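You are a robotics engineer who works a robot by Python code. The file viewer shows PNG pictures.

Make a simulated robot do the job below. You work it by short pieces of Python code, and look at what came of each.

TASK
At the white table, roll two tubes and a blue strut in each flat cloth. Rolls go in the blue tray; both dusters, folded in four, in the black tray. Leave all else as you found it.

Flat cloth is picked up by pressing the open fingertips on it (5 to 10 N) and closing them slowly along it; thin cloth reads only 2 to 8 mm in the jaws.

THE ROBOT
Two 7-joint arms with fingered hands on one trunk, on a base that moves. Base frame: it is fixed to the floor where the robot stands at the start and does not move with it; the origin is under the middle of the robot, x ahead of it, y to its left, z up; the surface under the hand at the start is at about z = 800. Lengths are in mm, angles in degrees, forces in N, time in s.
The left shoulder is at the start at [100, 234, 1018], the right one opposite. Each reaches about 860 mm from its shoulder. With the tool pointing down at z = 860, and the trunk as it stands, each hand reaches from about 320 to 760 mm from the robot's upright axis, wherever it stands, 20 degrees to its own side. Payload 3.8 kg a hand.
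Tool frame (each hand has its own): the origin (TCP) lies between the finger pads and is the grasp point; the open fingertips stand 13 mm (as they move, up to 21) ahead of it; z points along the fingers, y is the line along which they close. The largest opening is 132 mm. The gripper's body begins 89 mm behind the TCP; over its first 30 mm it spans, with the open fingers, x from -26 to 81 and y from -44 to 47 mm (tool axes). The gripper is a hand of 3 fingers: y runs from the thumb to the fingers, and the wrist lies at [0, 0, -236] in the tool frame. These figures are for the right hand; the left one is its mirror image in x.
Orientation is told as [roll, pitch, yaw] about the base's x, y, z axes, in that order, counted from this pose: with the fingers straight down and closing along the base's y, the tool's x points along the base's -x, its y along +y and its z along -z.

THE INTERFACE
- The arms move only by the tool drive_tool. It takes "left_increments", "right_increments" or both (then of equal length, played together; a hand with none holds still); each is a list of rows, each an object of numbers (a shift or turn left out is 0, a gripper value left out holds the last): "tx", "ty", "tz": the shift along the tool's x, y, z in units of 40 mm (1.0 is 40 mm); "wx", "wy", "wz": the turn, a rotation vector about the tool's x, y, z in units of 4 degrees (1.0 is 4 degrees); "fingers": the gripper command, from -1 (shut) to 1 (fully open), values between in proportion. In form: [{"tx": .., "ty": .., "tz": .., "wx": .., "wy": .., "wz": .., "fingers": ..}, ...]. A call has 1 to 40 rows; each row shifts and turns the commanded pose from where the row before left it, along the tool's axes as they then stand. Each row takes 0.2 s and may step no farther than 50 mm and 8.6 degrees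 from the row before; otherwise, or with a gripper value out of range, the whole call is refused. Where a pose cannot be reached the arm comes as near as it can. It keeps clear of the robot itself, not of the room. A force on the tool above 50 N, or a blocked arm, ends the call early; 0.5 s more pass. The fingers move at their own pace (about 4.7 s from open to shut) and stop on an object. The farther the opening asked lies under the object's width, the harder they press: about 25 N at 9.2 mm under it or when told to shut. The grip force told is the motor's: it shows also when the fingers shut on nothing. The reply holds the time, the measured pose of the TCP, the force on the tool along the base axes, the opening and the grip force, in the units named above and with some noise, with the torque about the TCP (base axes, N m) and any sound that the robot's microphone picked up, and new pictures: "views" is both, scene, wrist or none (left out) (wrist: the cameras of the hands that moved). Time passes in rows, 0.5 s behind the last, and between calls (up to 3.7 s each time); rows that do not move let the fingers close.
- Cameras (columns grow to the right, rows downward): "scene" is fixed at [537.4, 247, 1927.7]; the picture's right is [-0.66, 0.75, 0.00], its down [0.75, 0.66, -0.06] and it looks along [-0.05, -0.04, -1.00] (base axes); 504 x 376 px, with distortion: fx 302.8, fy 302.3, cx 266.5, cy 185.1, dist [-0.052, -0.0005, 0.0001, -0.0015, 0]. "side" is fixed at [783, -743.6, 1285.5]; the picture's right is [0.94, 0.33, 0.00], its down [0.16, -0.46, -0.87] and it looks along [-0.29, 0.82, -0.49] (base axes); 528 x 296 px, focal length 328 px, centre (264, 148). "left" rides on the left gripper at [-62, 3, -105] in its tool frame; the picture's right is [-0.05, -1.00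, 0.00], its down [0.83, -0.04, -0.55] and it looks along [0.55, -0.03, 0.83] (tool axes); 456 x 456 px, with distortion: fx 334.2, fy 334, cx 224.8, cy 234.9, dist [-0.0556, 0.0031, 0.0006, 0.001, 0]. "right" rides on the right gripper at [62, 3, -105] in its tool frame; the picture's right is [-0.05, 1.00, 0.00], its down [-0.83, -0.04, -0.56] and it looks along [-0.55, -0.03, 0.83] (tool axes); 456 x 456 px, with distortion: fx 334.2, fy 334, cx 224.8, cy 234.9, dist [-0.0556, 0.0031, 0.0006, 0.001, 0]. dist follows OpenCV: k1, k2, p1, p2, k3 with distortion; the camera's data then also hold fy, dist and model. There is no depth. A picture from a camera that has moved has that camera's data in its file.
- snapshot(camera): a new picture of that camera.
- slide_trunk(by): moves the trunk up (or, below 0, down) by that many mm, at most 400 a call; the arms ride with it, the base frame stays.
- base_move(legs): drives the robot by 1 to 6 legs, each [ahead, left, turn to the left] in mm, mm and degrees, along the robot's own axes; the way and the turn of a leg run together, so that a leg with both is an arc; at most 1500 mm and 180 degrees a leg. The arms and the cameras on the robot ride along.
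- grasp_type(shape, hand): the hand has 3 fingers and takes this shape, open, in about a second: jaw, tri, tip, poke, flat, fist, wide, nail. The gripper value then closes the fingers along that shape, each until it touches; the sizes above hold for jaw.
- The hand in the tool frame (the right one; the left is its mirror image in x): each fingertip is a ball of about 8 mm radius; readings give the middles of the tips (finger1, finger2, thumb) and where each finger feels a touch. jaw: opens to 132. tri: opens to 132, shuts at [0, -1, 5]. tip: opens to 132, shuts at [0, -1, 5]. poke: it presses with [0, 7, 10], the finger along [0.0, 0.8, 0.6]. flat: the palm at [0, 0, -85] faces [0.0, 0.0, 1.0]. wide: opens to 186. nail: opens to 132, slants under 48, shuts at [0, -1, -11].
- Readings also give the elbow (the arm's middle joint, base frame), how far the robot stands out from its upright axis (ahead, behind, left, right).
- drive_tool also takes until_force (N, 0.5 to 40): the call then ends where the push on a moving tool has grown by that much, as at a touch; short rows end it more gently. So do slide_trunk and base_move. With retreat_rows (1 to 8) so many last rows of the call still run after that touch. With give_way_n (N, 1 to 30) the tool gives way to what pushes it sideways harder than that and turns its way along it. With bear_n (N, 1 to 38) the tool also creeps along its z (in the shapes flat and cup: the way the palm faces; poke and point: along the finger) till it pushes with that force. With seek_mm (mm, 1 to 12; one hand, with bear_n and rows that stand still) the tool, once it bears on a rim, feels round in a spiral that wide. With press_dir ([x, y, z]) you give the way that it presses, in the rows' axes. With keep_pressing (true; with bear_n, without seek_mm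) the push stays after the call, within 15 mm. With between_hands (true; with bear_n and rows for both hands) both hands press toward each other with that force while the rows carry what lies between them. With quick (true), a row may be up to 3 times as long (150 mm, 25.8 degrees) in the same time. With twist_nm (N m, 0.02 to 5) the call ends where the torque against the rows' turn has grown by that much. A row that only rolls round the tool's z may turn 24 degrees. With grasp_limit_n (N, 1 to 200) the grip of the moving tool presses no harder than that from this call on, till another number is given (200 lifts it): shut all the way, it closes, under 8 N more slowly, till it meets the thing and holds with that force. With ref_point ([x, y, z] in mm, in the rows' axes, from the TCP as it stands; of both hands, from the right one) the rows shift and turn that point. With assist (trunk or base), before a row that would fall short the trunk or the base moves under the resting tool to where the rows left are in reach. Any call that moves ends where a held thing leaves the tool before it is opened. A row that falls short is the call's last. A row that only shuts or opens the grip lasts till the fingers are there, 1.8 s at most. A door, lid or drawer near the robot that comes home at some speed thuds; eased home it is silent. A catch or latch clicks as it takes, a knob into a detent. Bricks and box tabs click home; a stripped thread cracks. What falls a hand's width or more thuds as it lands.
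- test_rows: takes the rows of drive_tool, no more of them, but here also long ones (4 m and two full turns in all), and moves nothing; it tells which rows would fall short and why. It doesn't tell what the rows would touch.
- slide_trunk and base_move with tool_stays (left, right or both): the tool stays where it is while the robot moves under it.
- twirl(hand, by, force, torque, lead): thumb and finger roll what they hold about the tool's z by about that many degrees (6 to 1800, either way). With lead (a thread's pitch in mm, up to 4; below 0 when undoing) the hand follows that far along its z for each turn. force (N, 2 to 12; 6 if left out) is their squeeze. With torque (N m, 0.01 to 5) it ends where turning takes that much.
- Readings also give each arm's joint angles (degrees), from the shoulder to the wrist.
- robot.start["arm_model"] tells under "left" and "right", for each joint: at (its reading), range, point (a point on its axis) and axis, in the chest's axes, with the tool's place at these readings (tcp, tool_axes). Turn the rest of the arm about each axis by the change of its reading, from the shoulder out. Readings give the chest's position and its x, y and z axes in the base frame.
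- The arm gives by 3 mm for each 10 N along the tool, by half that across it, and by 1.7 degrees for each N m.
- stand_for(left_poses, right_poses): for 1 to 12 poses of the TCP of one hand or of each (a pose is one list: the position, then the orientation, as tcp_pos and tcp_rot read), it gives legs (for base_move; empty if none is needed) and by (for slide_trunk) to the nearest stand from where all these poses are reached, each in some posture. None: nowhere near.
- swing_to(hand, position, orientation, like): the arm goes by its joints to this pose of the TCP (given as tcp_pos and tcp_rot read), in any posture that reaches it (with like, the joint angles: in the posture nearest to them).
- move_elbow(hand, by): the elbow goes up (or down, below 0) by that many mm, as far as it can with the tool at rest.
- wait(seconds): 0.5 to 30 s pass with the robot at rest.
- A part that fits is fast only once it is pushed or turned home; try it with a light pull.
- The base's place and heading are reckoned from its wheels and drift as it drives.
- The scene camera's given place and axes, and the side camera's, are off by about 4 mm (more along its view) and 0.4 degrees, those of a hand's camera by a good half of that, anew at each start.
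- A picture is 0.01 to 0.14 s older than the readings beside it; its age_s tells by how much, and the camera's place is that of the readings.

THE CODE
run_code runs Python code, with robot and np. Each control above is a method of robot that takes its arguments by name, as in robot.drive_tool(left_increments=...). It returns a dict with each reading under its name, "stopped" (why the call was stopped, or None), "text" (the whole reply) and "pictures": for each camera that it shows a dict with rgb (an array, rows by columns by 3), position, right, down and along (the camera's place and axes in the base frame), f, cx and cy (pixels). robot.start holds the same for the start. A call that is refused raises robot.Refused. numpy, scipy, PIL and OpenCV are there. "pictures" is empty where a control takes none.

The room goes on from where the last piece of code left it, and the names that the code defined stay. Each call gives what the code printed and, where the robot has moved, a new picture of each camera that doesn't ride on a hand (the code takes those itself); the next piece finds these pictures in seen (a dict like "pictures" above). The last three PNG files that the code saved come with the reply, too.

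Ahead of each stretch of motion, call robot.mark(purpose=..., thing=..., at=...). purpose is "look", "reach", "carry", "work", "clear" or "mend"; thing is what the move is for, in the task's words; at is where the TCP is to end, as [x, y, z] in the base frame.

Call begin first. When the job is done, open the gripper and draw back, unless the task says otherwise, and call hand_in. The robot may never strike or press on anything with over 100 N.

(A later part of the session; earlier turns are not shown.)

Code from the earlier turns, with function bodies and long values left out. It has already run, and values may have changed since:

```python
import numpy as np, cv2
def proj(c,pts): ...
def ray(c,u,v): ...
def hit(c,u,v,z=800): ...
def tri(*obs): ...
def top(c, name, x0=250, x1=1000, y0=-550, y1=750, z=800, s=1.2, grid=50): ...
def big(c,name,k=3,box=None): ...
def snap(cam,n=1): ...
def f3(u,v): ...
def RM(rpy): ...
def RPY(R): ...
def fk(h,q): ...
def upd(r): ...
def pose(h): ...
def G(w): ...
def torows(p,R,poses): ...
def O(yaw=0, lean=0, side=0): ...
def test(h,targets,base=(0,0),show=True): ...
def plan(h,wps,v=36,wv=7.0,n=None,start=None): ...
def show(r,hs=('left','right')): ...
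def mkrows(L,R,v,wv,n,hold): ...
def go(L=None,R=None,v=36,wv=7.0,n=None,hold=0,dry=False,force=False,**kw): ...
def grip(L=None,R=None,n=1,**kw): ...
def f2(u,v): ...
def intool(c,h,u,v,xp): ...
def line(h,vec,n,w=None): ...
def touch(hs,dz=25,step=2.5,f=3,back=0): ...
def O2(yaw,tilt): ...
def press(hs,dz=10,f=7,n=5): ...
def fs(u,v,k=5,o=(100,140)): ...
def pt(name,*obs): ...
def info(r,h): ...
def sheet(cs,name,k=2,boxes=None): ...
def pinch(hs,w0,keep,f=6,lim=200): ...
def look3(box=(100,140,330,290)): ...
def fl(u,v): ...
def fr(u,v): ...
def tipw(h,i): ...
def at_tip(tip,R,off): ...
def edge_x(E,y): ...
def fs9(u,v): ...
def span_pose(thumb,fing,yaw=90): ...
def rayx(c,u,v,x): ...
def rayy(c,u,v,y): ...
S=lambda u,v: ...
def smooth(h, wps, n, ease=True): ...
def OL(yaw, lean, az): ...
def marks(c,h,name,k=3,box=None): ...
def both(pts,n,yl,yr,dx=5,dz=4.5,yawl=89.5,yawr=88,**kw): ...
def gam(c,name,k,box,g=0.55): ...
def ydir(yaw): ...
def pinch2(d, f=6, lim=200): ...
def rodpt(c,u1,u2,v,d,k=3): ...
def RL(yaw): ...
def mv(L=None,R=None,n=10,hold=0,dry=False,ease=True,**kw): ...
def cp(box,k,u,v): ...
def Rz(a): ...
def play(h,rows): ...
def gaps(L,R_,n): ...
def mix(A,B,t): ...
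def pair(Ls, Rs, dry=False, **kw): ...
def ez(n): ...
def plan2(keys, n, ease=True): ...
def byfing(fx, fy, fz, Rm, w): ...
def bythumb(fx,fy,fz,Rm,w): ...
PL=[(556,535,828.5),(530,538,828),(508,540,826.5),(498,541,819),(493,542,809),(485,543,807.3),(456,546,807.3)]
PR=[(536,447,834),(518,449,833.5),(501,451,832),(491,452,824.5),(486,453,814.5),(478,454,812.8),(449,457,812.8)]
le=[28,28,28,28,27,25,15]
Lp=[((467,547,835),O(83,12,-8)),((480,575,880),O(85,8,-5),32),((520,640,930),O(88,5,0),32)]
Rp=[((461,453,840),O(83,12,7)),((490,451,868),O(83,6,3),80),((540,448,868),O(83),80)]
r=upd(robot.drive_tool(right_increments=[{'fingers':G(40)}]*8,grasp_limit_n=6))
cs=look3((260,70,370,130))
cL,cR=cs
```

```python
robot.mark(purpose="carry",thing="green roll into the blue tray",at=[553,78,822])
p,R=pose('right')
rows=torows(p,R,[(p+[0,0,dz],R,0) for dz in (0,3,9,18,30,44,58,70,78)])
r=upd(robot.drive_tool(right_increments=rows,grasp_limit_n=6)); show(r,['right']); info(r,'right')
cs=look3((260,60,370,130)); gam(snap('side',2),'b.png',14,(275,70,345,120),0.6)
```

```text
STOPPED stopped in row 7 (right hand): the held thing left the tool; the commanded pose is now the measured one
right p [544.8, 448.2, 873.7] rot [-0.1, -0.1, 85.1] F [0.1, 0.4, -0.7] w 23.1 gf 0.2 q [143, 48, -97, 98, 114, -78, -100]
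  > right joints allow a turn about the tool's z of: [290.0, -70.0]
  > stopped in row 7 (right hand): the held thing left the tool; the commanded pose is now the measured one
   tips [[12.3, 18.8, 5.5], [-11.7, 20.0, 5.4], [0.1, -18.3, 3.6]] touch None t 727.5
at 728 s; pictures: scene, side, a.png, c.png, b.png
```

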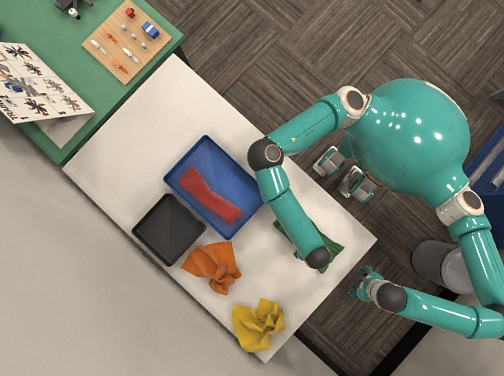

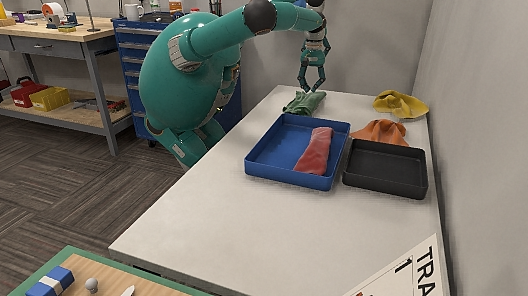

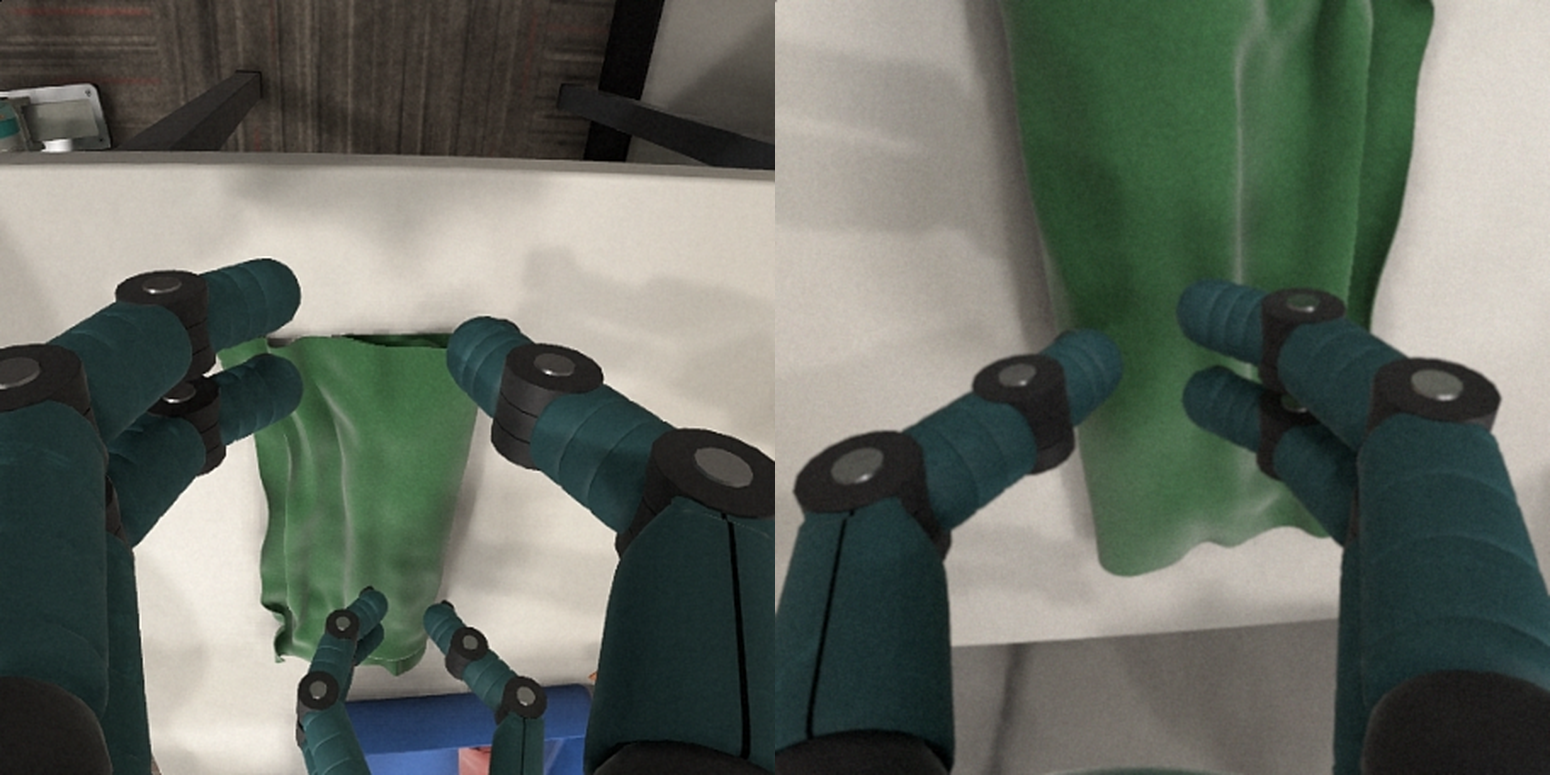

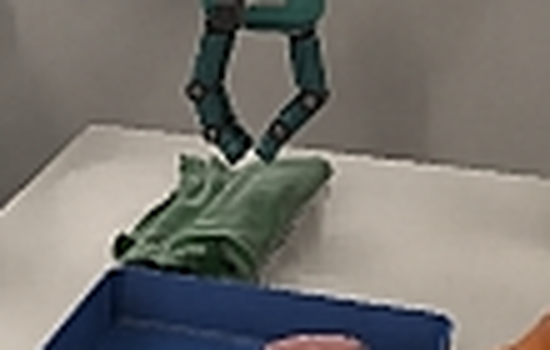

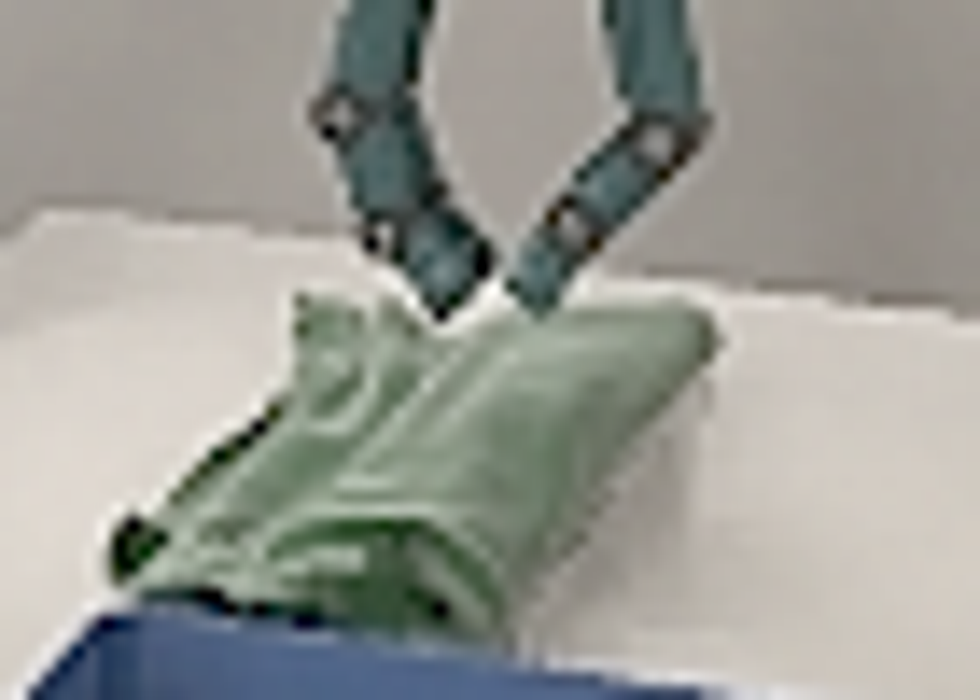

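```python
robot.mark(purpose="mend",thing="green roll, gripped anew",at=[545,448,817])
grip(R=66,n=6)
cR=snap('right'); top(cR,'b.png',440,620,350,600,815,4.5,25)
```

```text
right p [544.9, 448.2, 873.7] rot [-0.1, -0.1, 85.0] F [0.2, 0.7, -0.7] w 65.5 gf 0.0 q [143, 48, -97, 98, 114, -78, -100]
  > right joints allow a turn about the tool's z of: [290.0, -70.0]
at 730 s; pictures: scene, side, b.png
```

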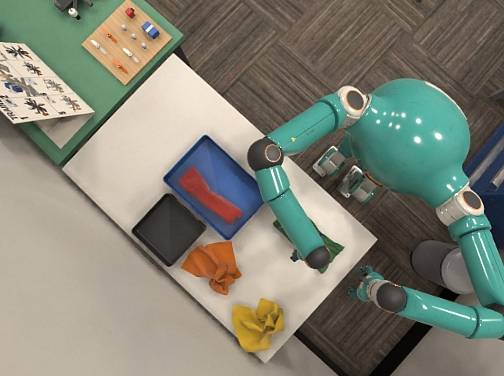

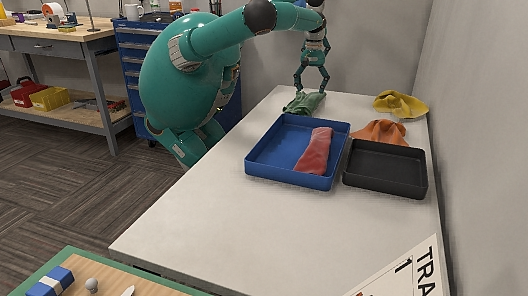

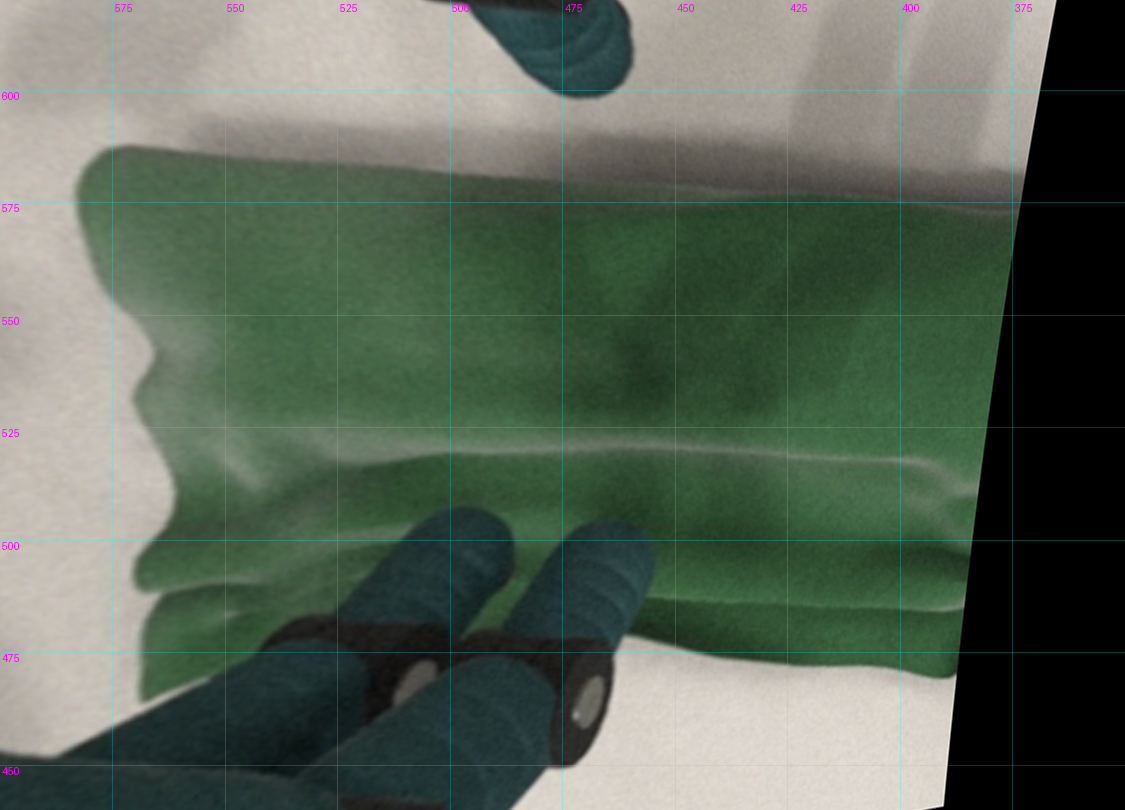

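```python
mv(R=[((551,447.5,845),O(85)),((551.5,447.5,819),O(85))],n=6)
press(['right'],dz=2,f=3,n=3)
r=upd(robot.drive_tool(right_increments=[{'fingers':-1,'ty':1.6/40}]*4+[{'fingers':-1}]*3,grasp_limit_n=10)); show(r,['right']); info(r,'right')
cs=look3((260,70,370,130)); cL,cR=cs
```

```text
right p [551.7, 447.3, 819.0] rot [-0.1, -0.1, 85.0] F [0.4, 0.6, -0.6] w 65.7 gf 0.2 q [139, 47, -100, 99, 109, -73, -99]
  > right joints allow a turn about the tool's z of: [300.0, -70.0]
right p [551.8, 447.5, 816.9] rot [0.2, -0.1, 85.0] F [0.4, -0.1, 2.9] w 65.5 gf 0.0 q [138, 47, -99, 99, 109, -73, -99]
  > right joints allow a turn about the tool's z of: [300.0, -70.0]
None
right p [544.7, 448.5, 817.6] rot [0.1, -0.1, 85.1] F [-1.0, 0.3, 2.5] w 45.6 gf 4.0 q [139, 47, -99, 100, 109, -73, -98]
  > right joints allow a turn about the tool's z of: [300.0, -70.0]
   tips [[12.0, 28.8, 5.5], [-11.8, 30.0, 6.5], [-0.2, -35.3, 3.8]] touch None t 735.0
at 736 s; pictures: scene, side, a.png, c.png
```

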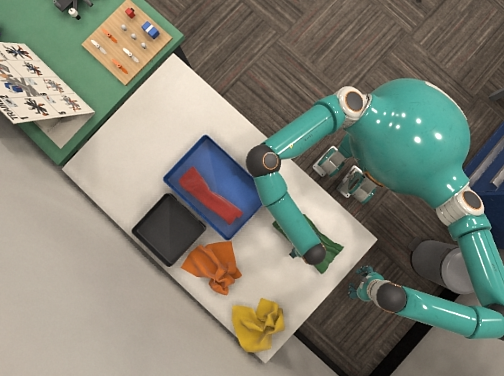

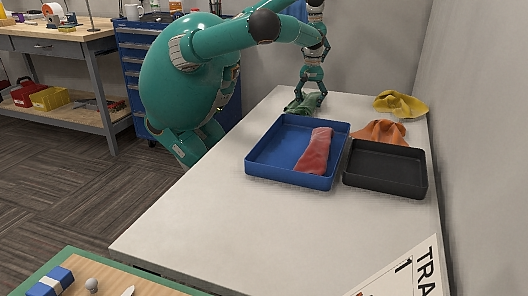

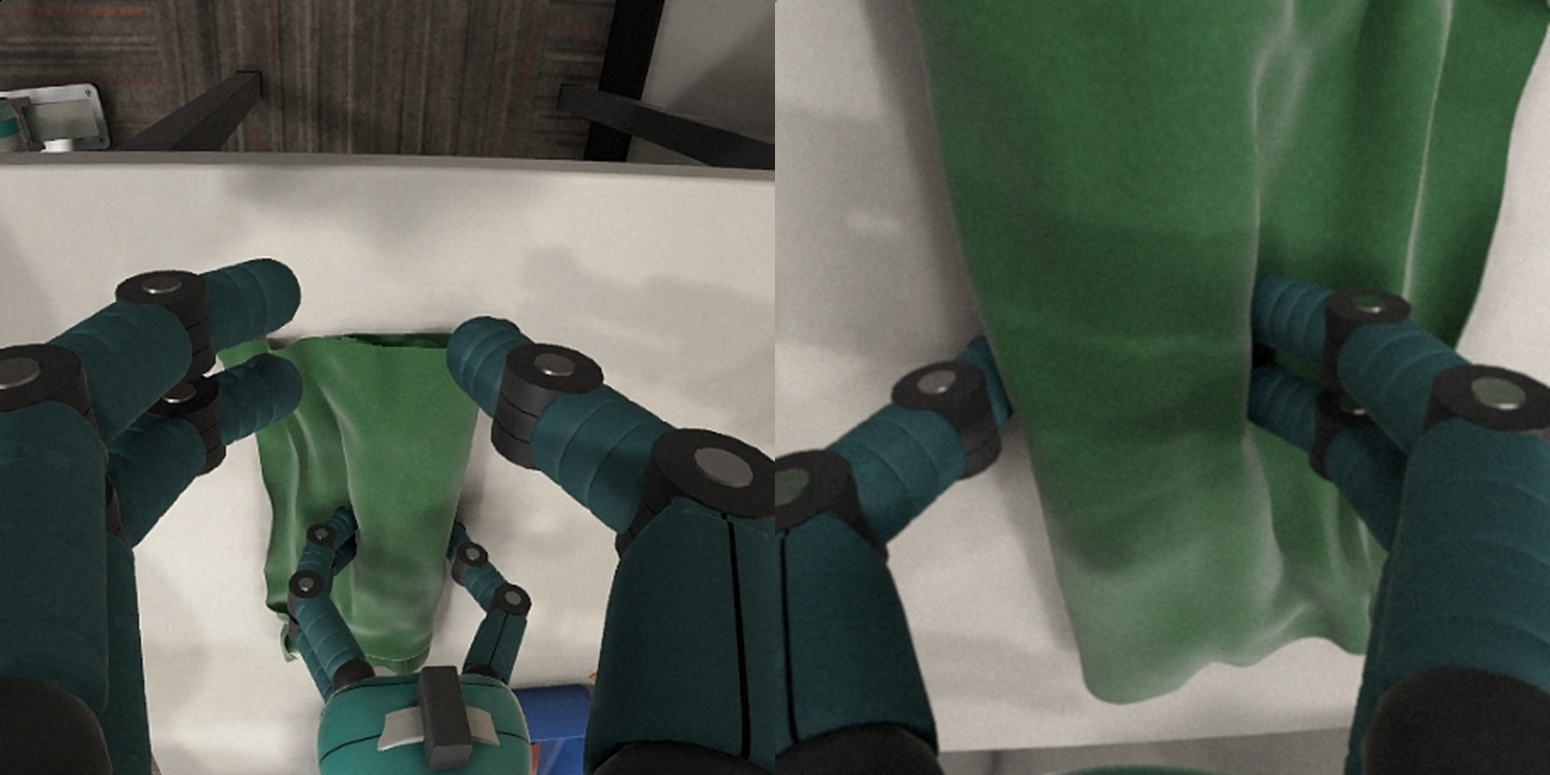

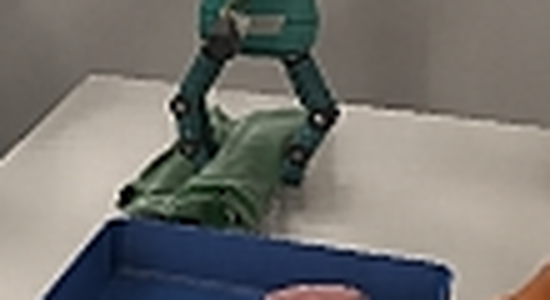

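```python
p,R=pose('right')
Rn=O(85,-2.2)
rows=torows(p,R,[(p+[0,0,-1.0],mix(R,Rn,.5),0),(p+[0,0,-1.6],Rn,0)])+[{'fingers':-1}]*3
r=upd(robot.drive_tool(right_increments=rows,grasp_limit_n=10)); show(r,['right']); info(r,'right')
print([np.round(tipw('right',i),1) for i in range(3)])
cs=look3((260,70,370,130))
```

```text
right p [545.7, 448.6, 817.1] rot [1.6, 0.2, 85.0] F [0.4, -0.6, 5.9] w 45.8 gf 9.9 q [138, 46, -99, 98, 110, -74, -99]
  > right joints allow a turn about the tool's z of: [300.0, -70.0]
   tips [[12.0, 28.8, 5.5], [-11.9, 28.4, 6.0], [0.3, -33.7, 4.5]] touch [None, None, [-3.0, -37.7, 13.5]] t 736.8
[array([515.8, 439.2, 812.4]), array([518.3, 462.9, 811.9]), array([579.1, 445.4, 811.7])]
at 737 s; pictures: scene, side, a.png, c.png
```

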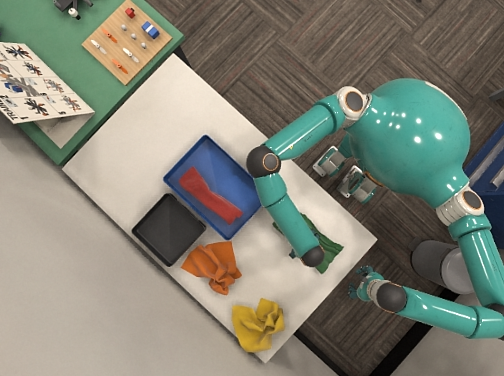

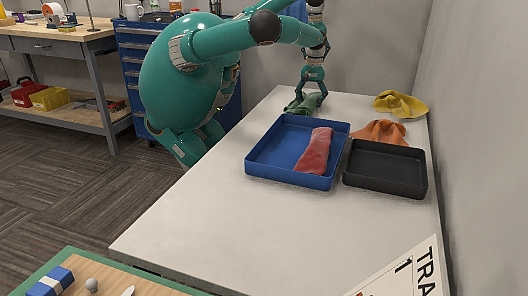

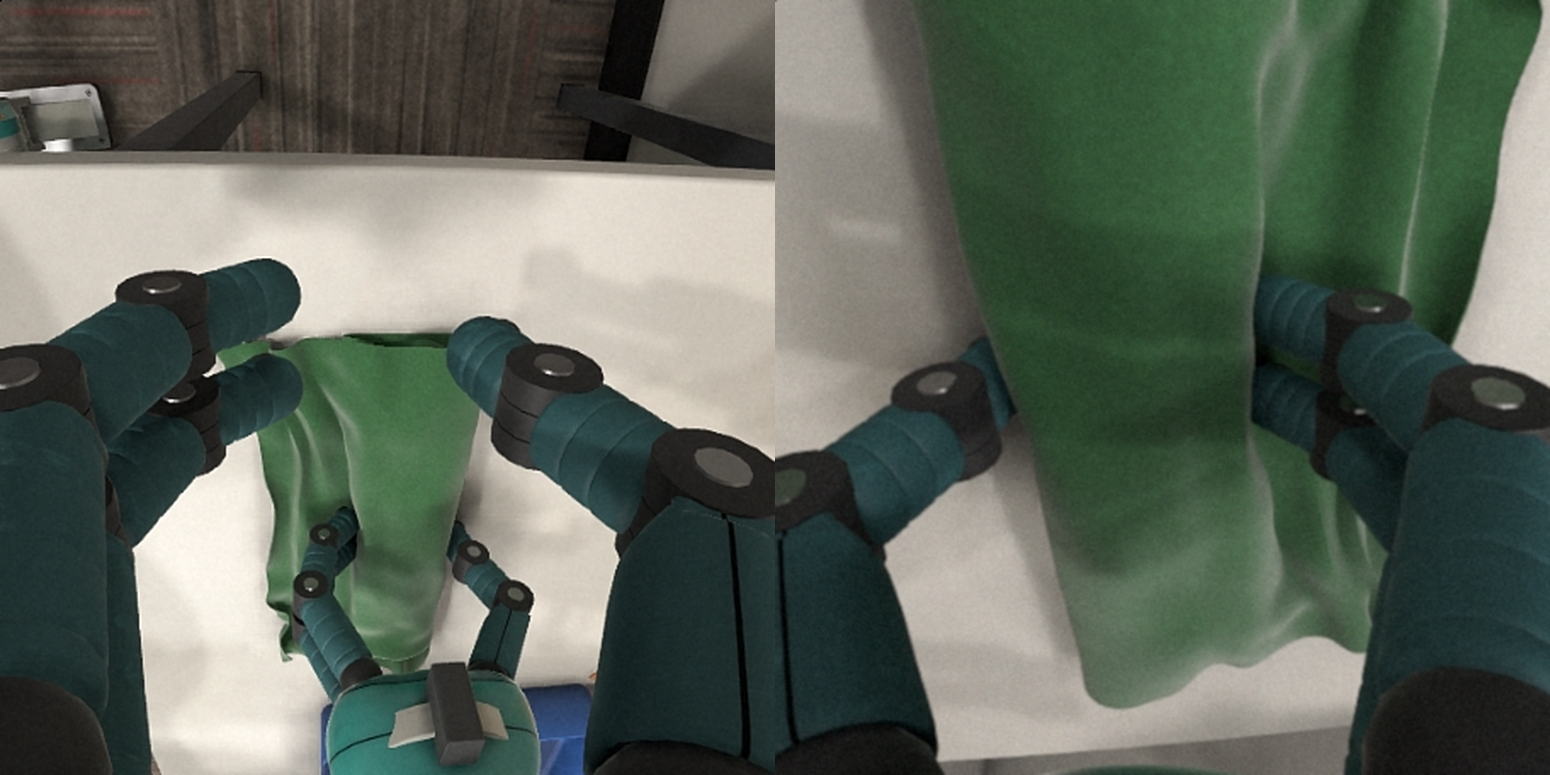

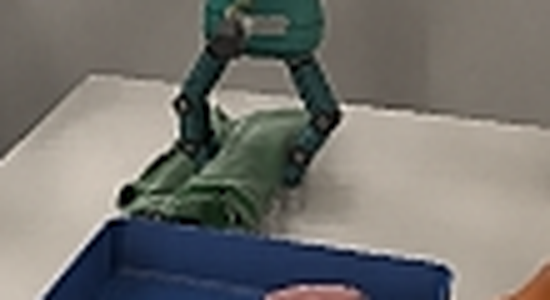

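```python
import inspect
print(pose('right')[0], pose('left')[0])
cs=look3((150,100,350,220))
```

```text
[545.7 448.6 817.1] [519.5 640.2 930.3]
at 737 s; pictures: a.png, c.png
```

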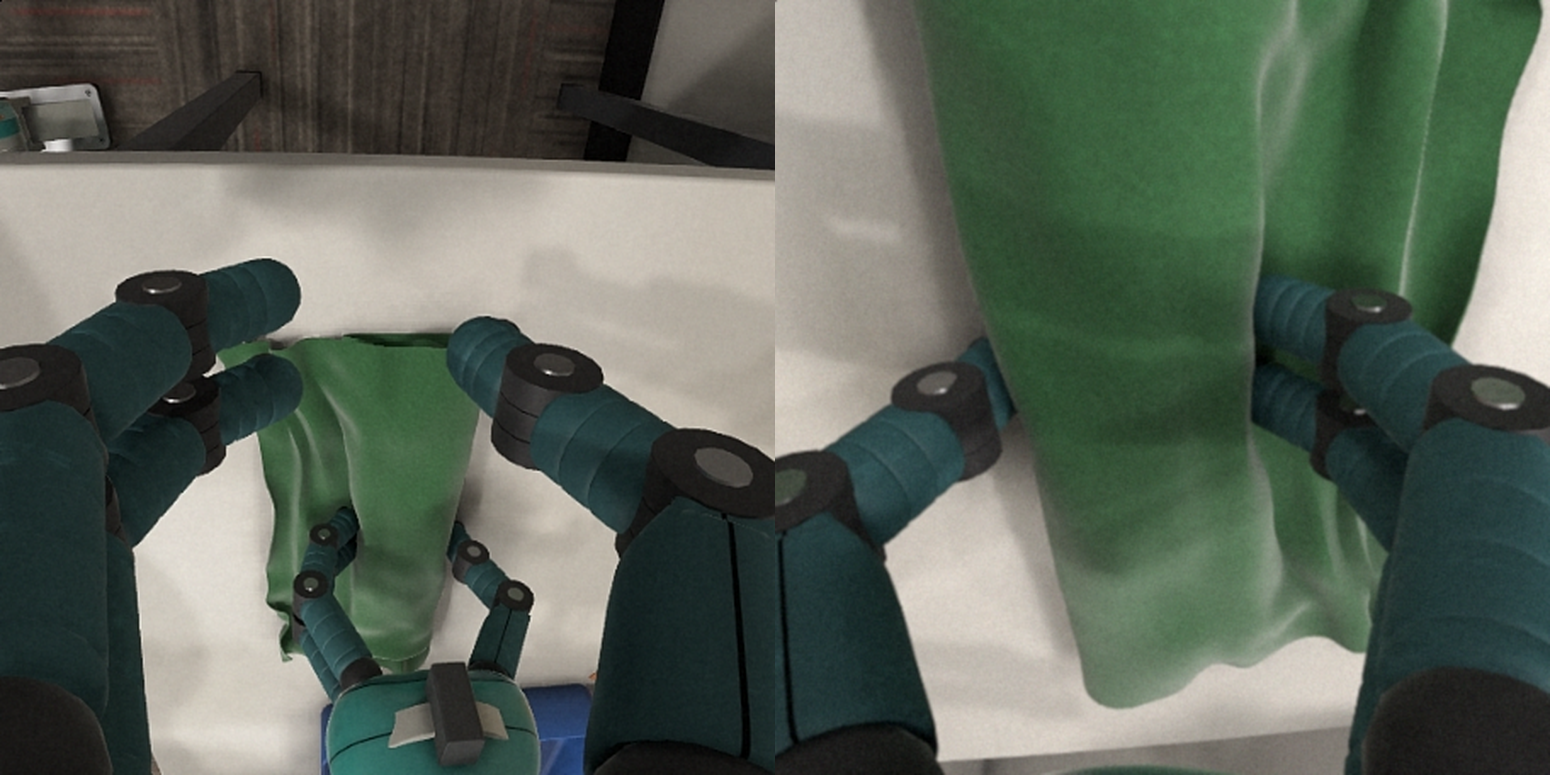

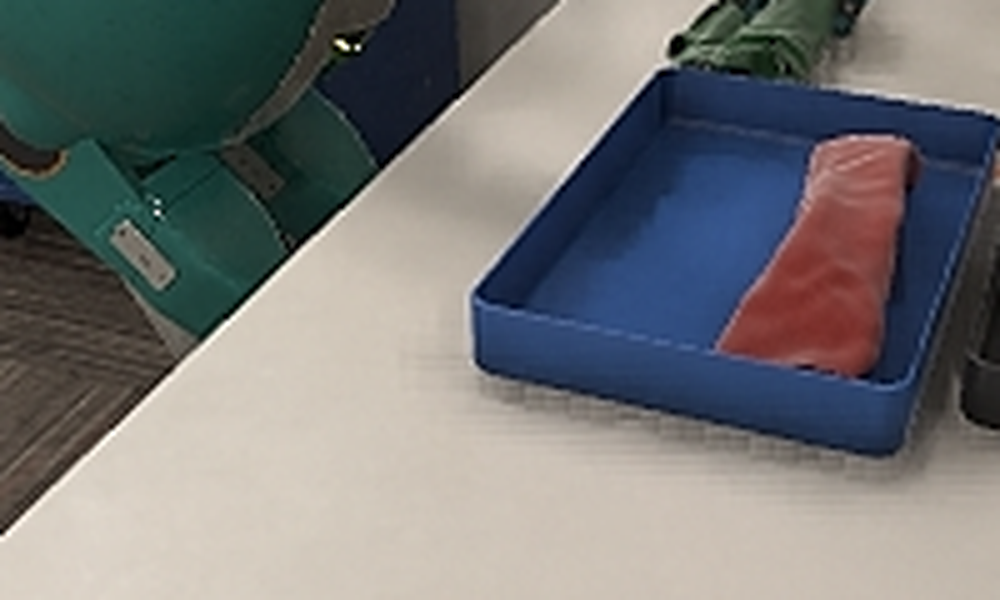

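```python
robot.mark(purpose="carry", thing="green roll", at=[553,78,822])
p,Rm=pose('right')
r=mv(R=[(p+np.array([0,0,16.]),Rm)],n=8)
show(r,['right']) if False else None
cs=look3((200,40,400,160))
```

```text
right p [544.9, 447.8, 830.4] rot [2.2, 0.3, 85.0] F [0.1, 0.6, -1.6] w 45.8 gf 9.2 q [139, 47, -98, 98, 112, -76, -100]
  > right joints allow a turn about the tool's z of: [280.0, -70.0]
at 739 s; pictures: scene, side, a.png, c.png
```

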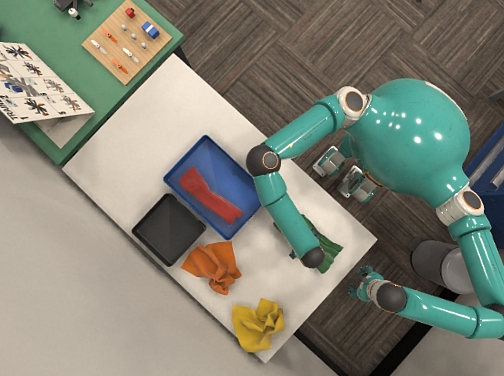

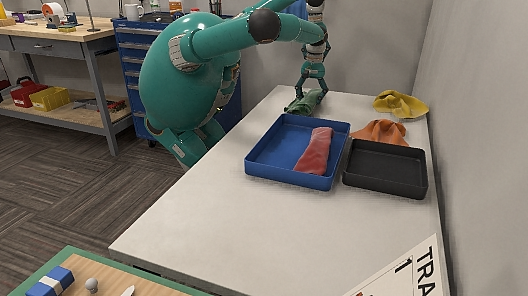

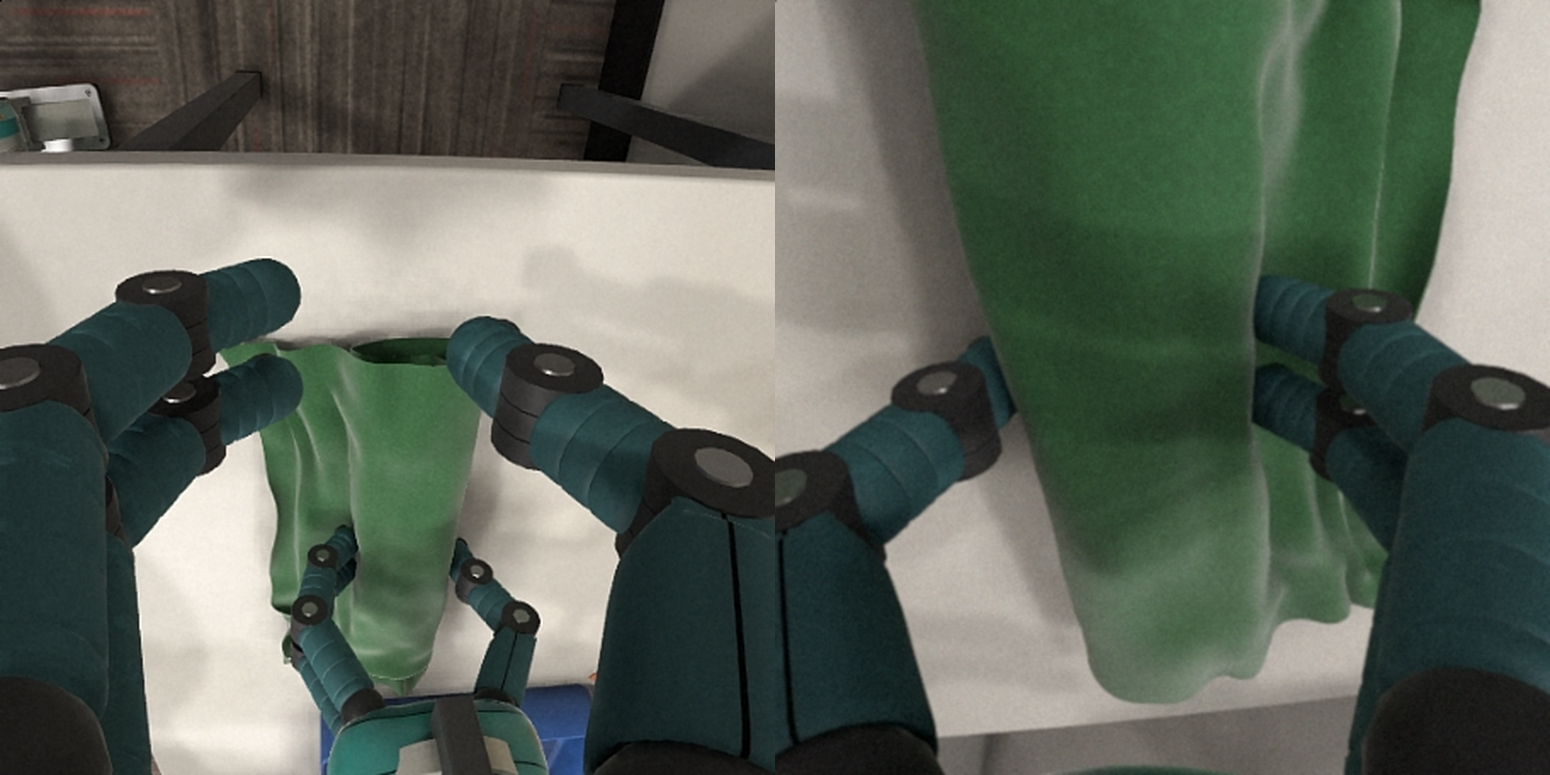

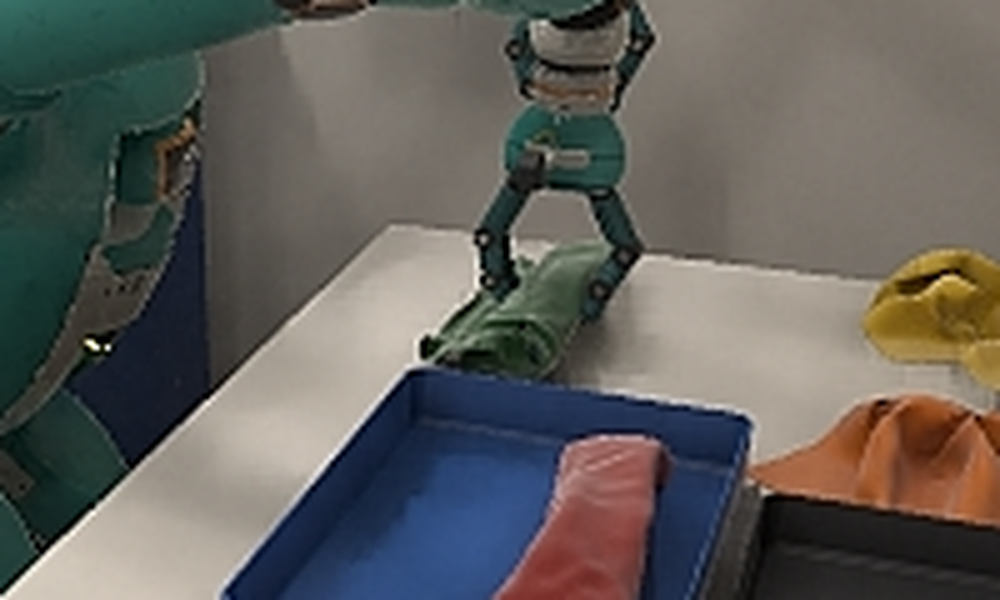

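```python
p,Rm=pose('right')
r=mv(R=[(np.array([552,446,880.]),O(85.5,-1)),(np.array([565,430,922.]),O(86,0))],n=14)
cs=look3((200,20,400,140))
```

```text
right p [564.8, 430.3, 922.2] rot [0.1, 0.0, 86.1] F [0.1, 0.5, -1.6] w 45.8 gf 9.9 q [146, 51, -94, 93, 117, -85, -107]
  > right joints allow a turn about the tool's z of: [290.0, -70.0]
at 744 s; pictures: scene, side, a.png, c.png
```

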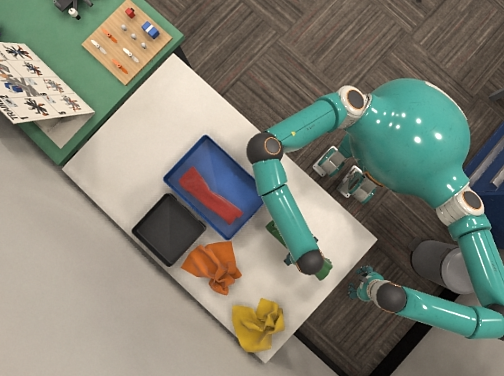

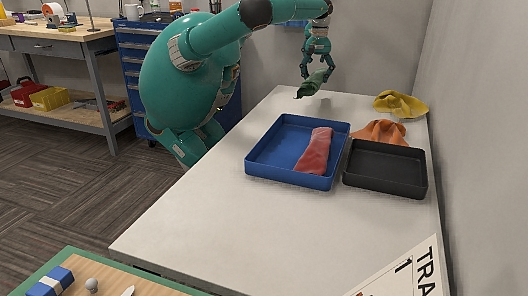

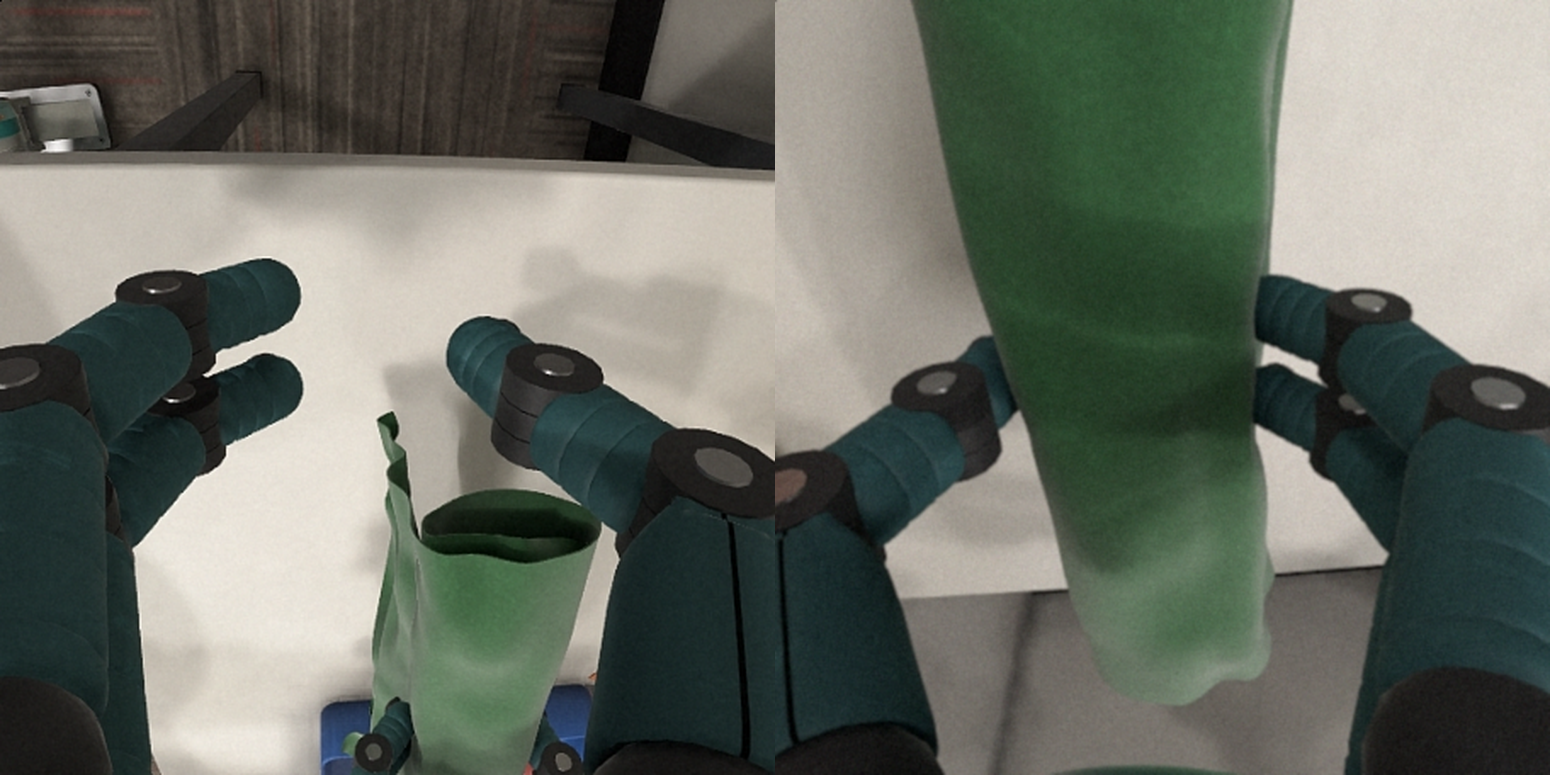

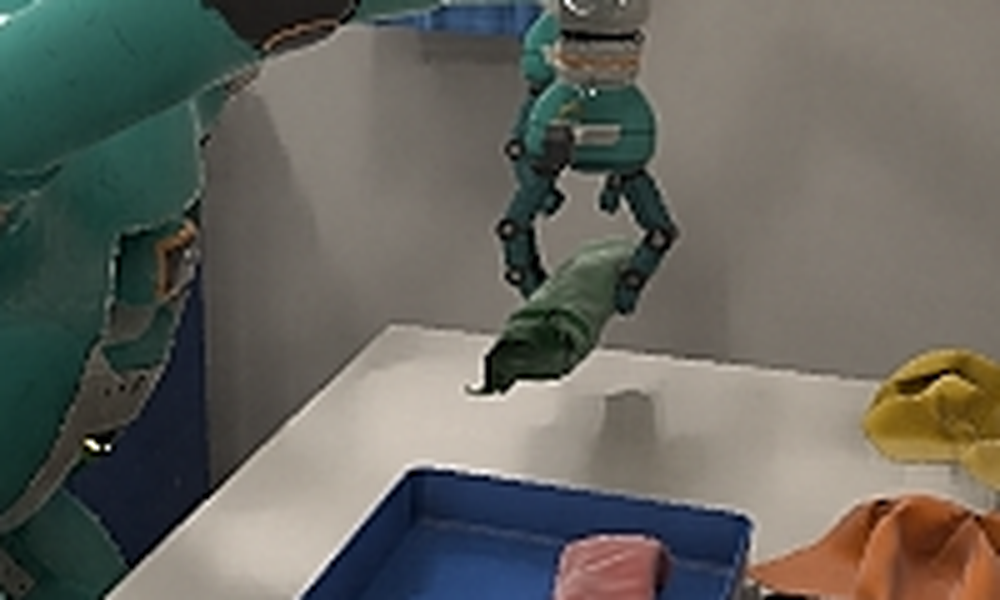

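```python
robot.mark(purpose="carry", thing="green roll", at=[553,78,822])
r=mv(R=[(np.array([585,300,928.]),O(87,0)),(np.array([598,110,926.]),O(88,0)),(np.array([599,79,900.]),O(88,0))],n=22)
cs=look3((230,60,390,200))
c=snap('scene',1) if False else None
```

```text
right p [598.2, 79.3, 899.3] rot [-0.4, 0.0, 87.7] F [0.4, 0.7, -1.5] w 45.8 gf 9.8 q [137, 91, -100, 90, 108, -90, -152]
  > right joints allow a turn about the tool's z of: [330.0, -20.0]
at 751 s; pictures: scene, side, a.png, c.png
```

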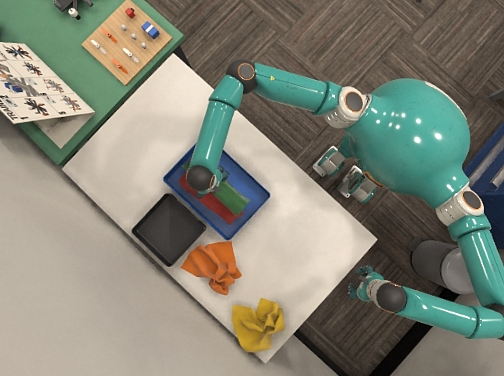

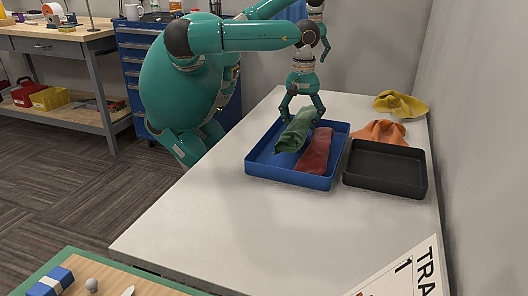

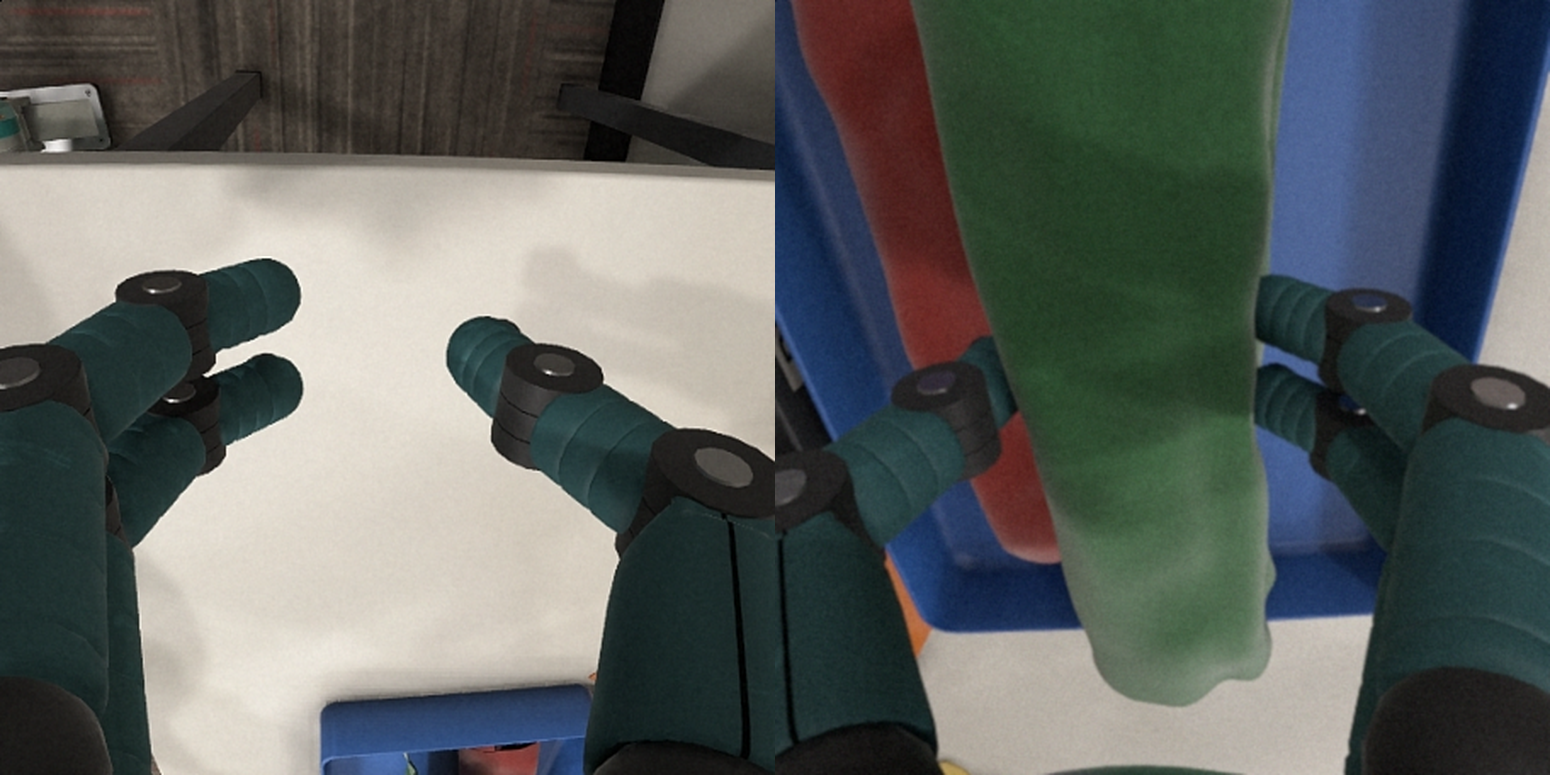

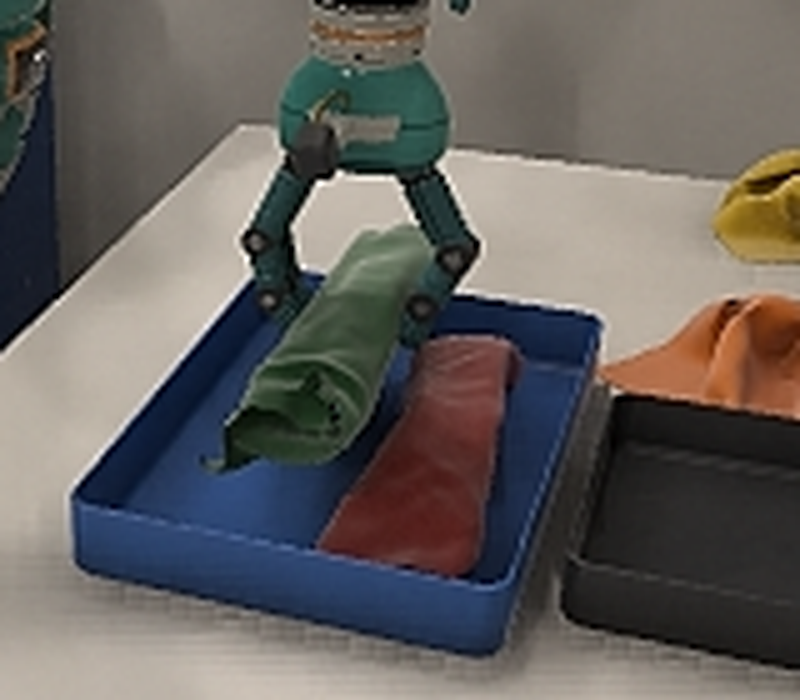

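```python
Rm=O(88,0)
way=[(np.array([602,79,866.]),Rm),(np.array([588,79,858.]),Rm),(np.array([572,79,846.]),Rm),(np.array([562,79,831.]),Rm)]
r=mv(R=way,n=14)
cs=look3((230,60,390,200))
```

```text
right p [562.4, 78.6, 831.4] rot [0.2, 0.0, 88.0] F [0.0, 0.5, -1.3] w 45.8 gf 10.4 q [130, 96, -100, 102, 104, -81, -148]
  > right joints allow a turn about the tool's z of: [320.0, -20.0]
at 757 s; pictures: scene, side, a.png, c.png
```

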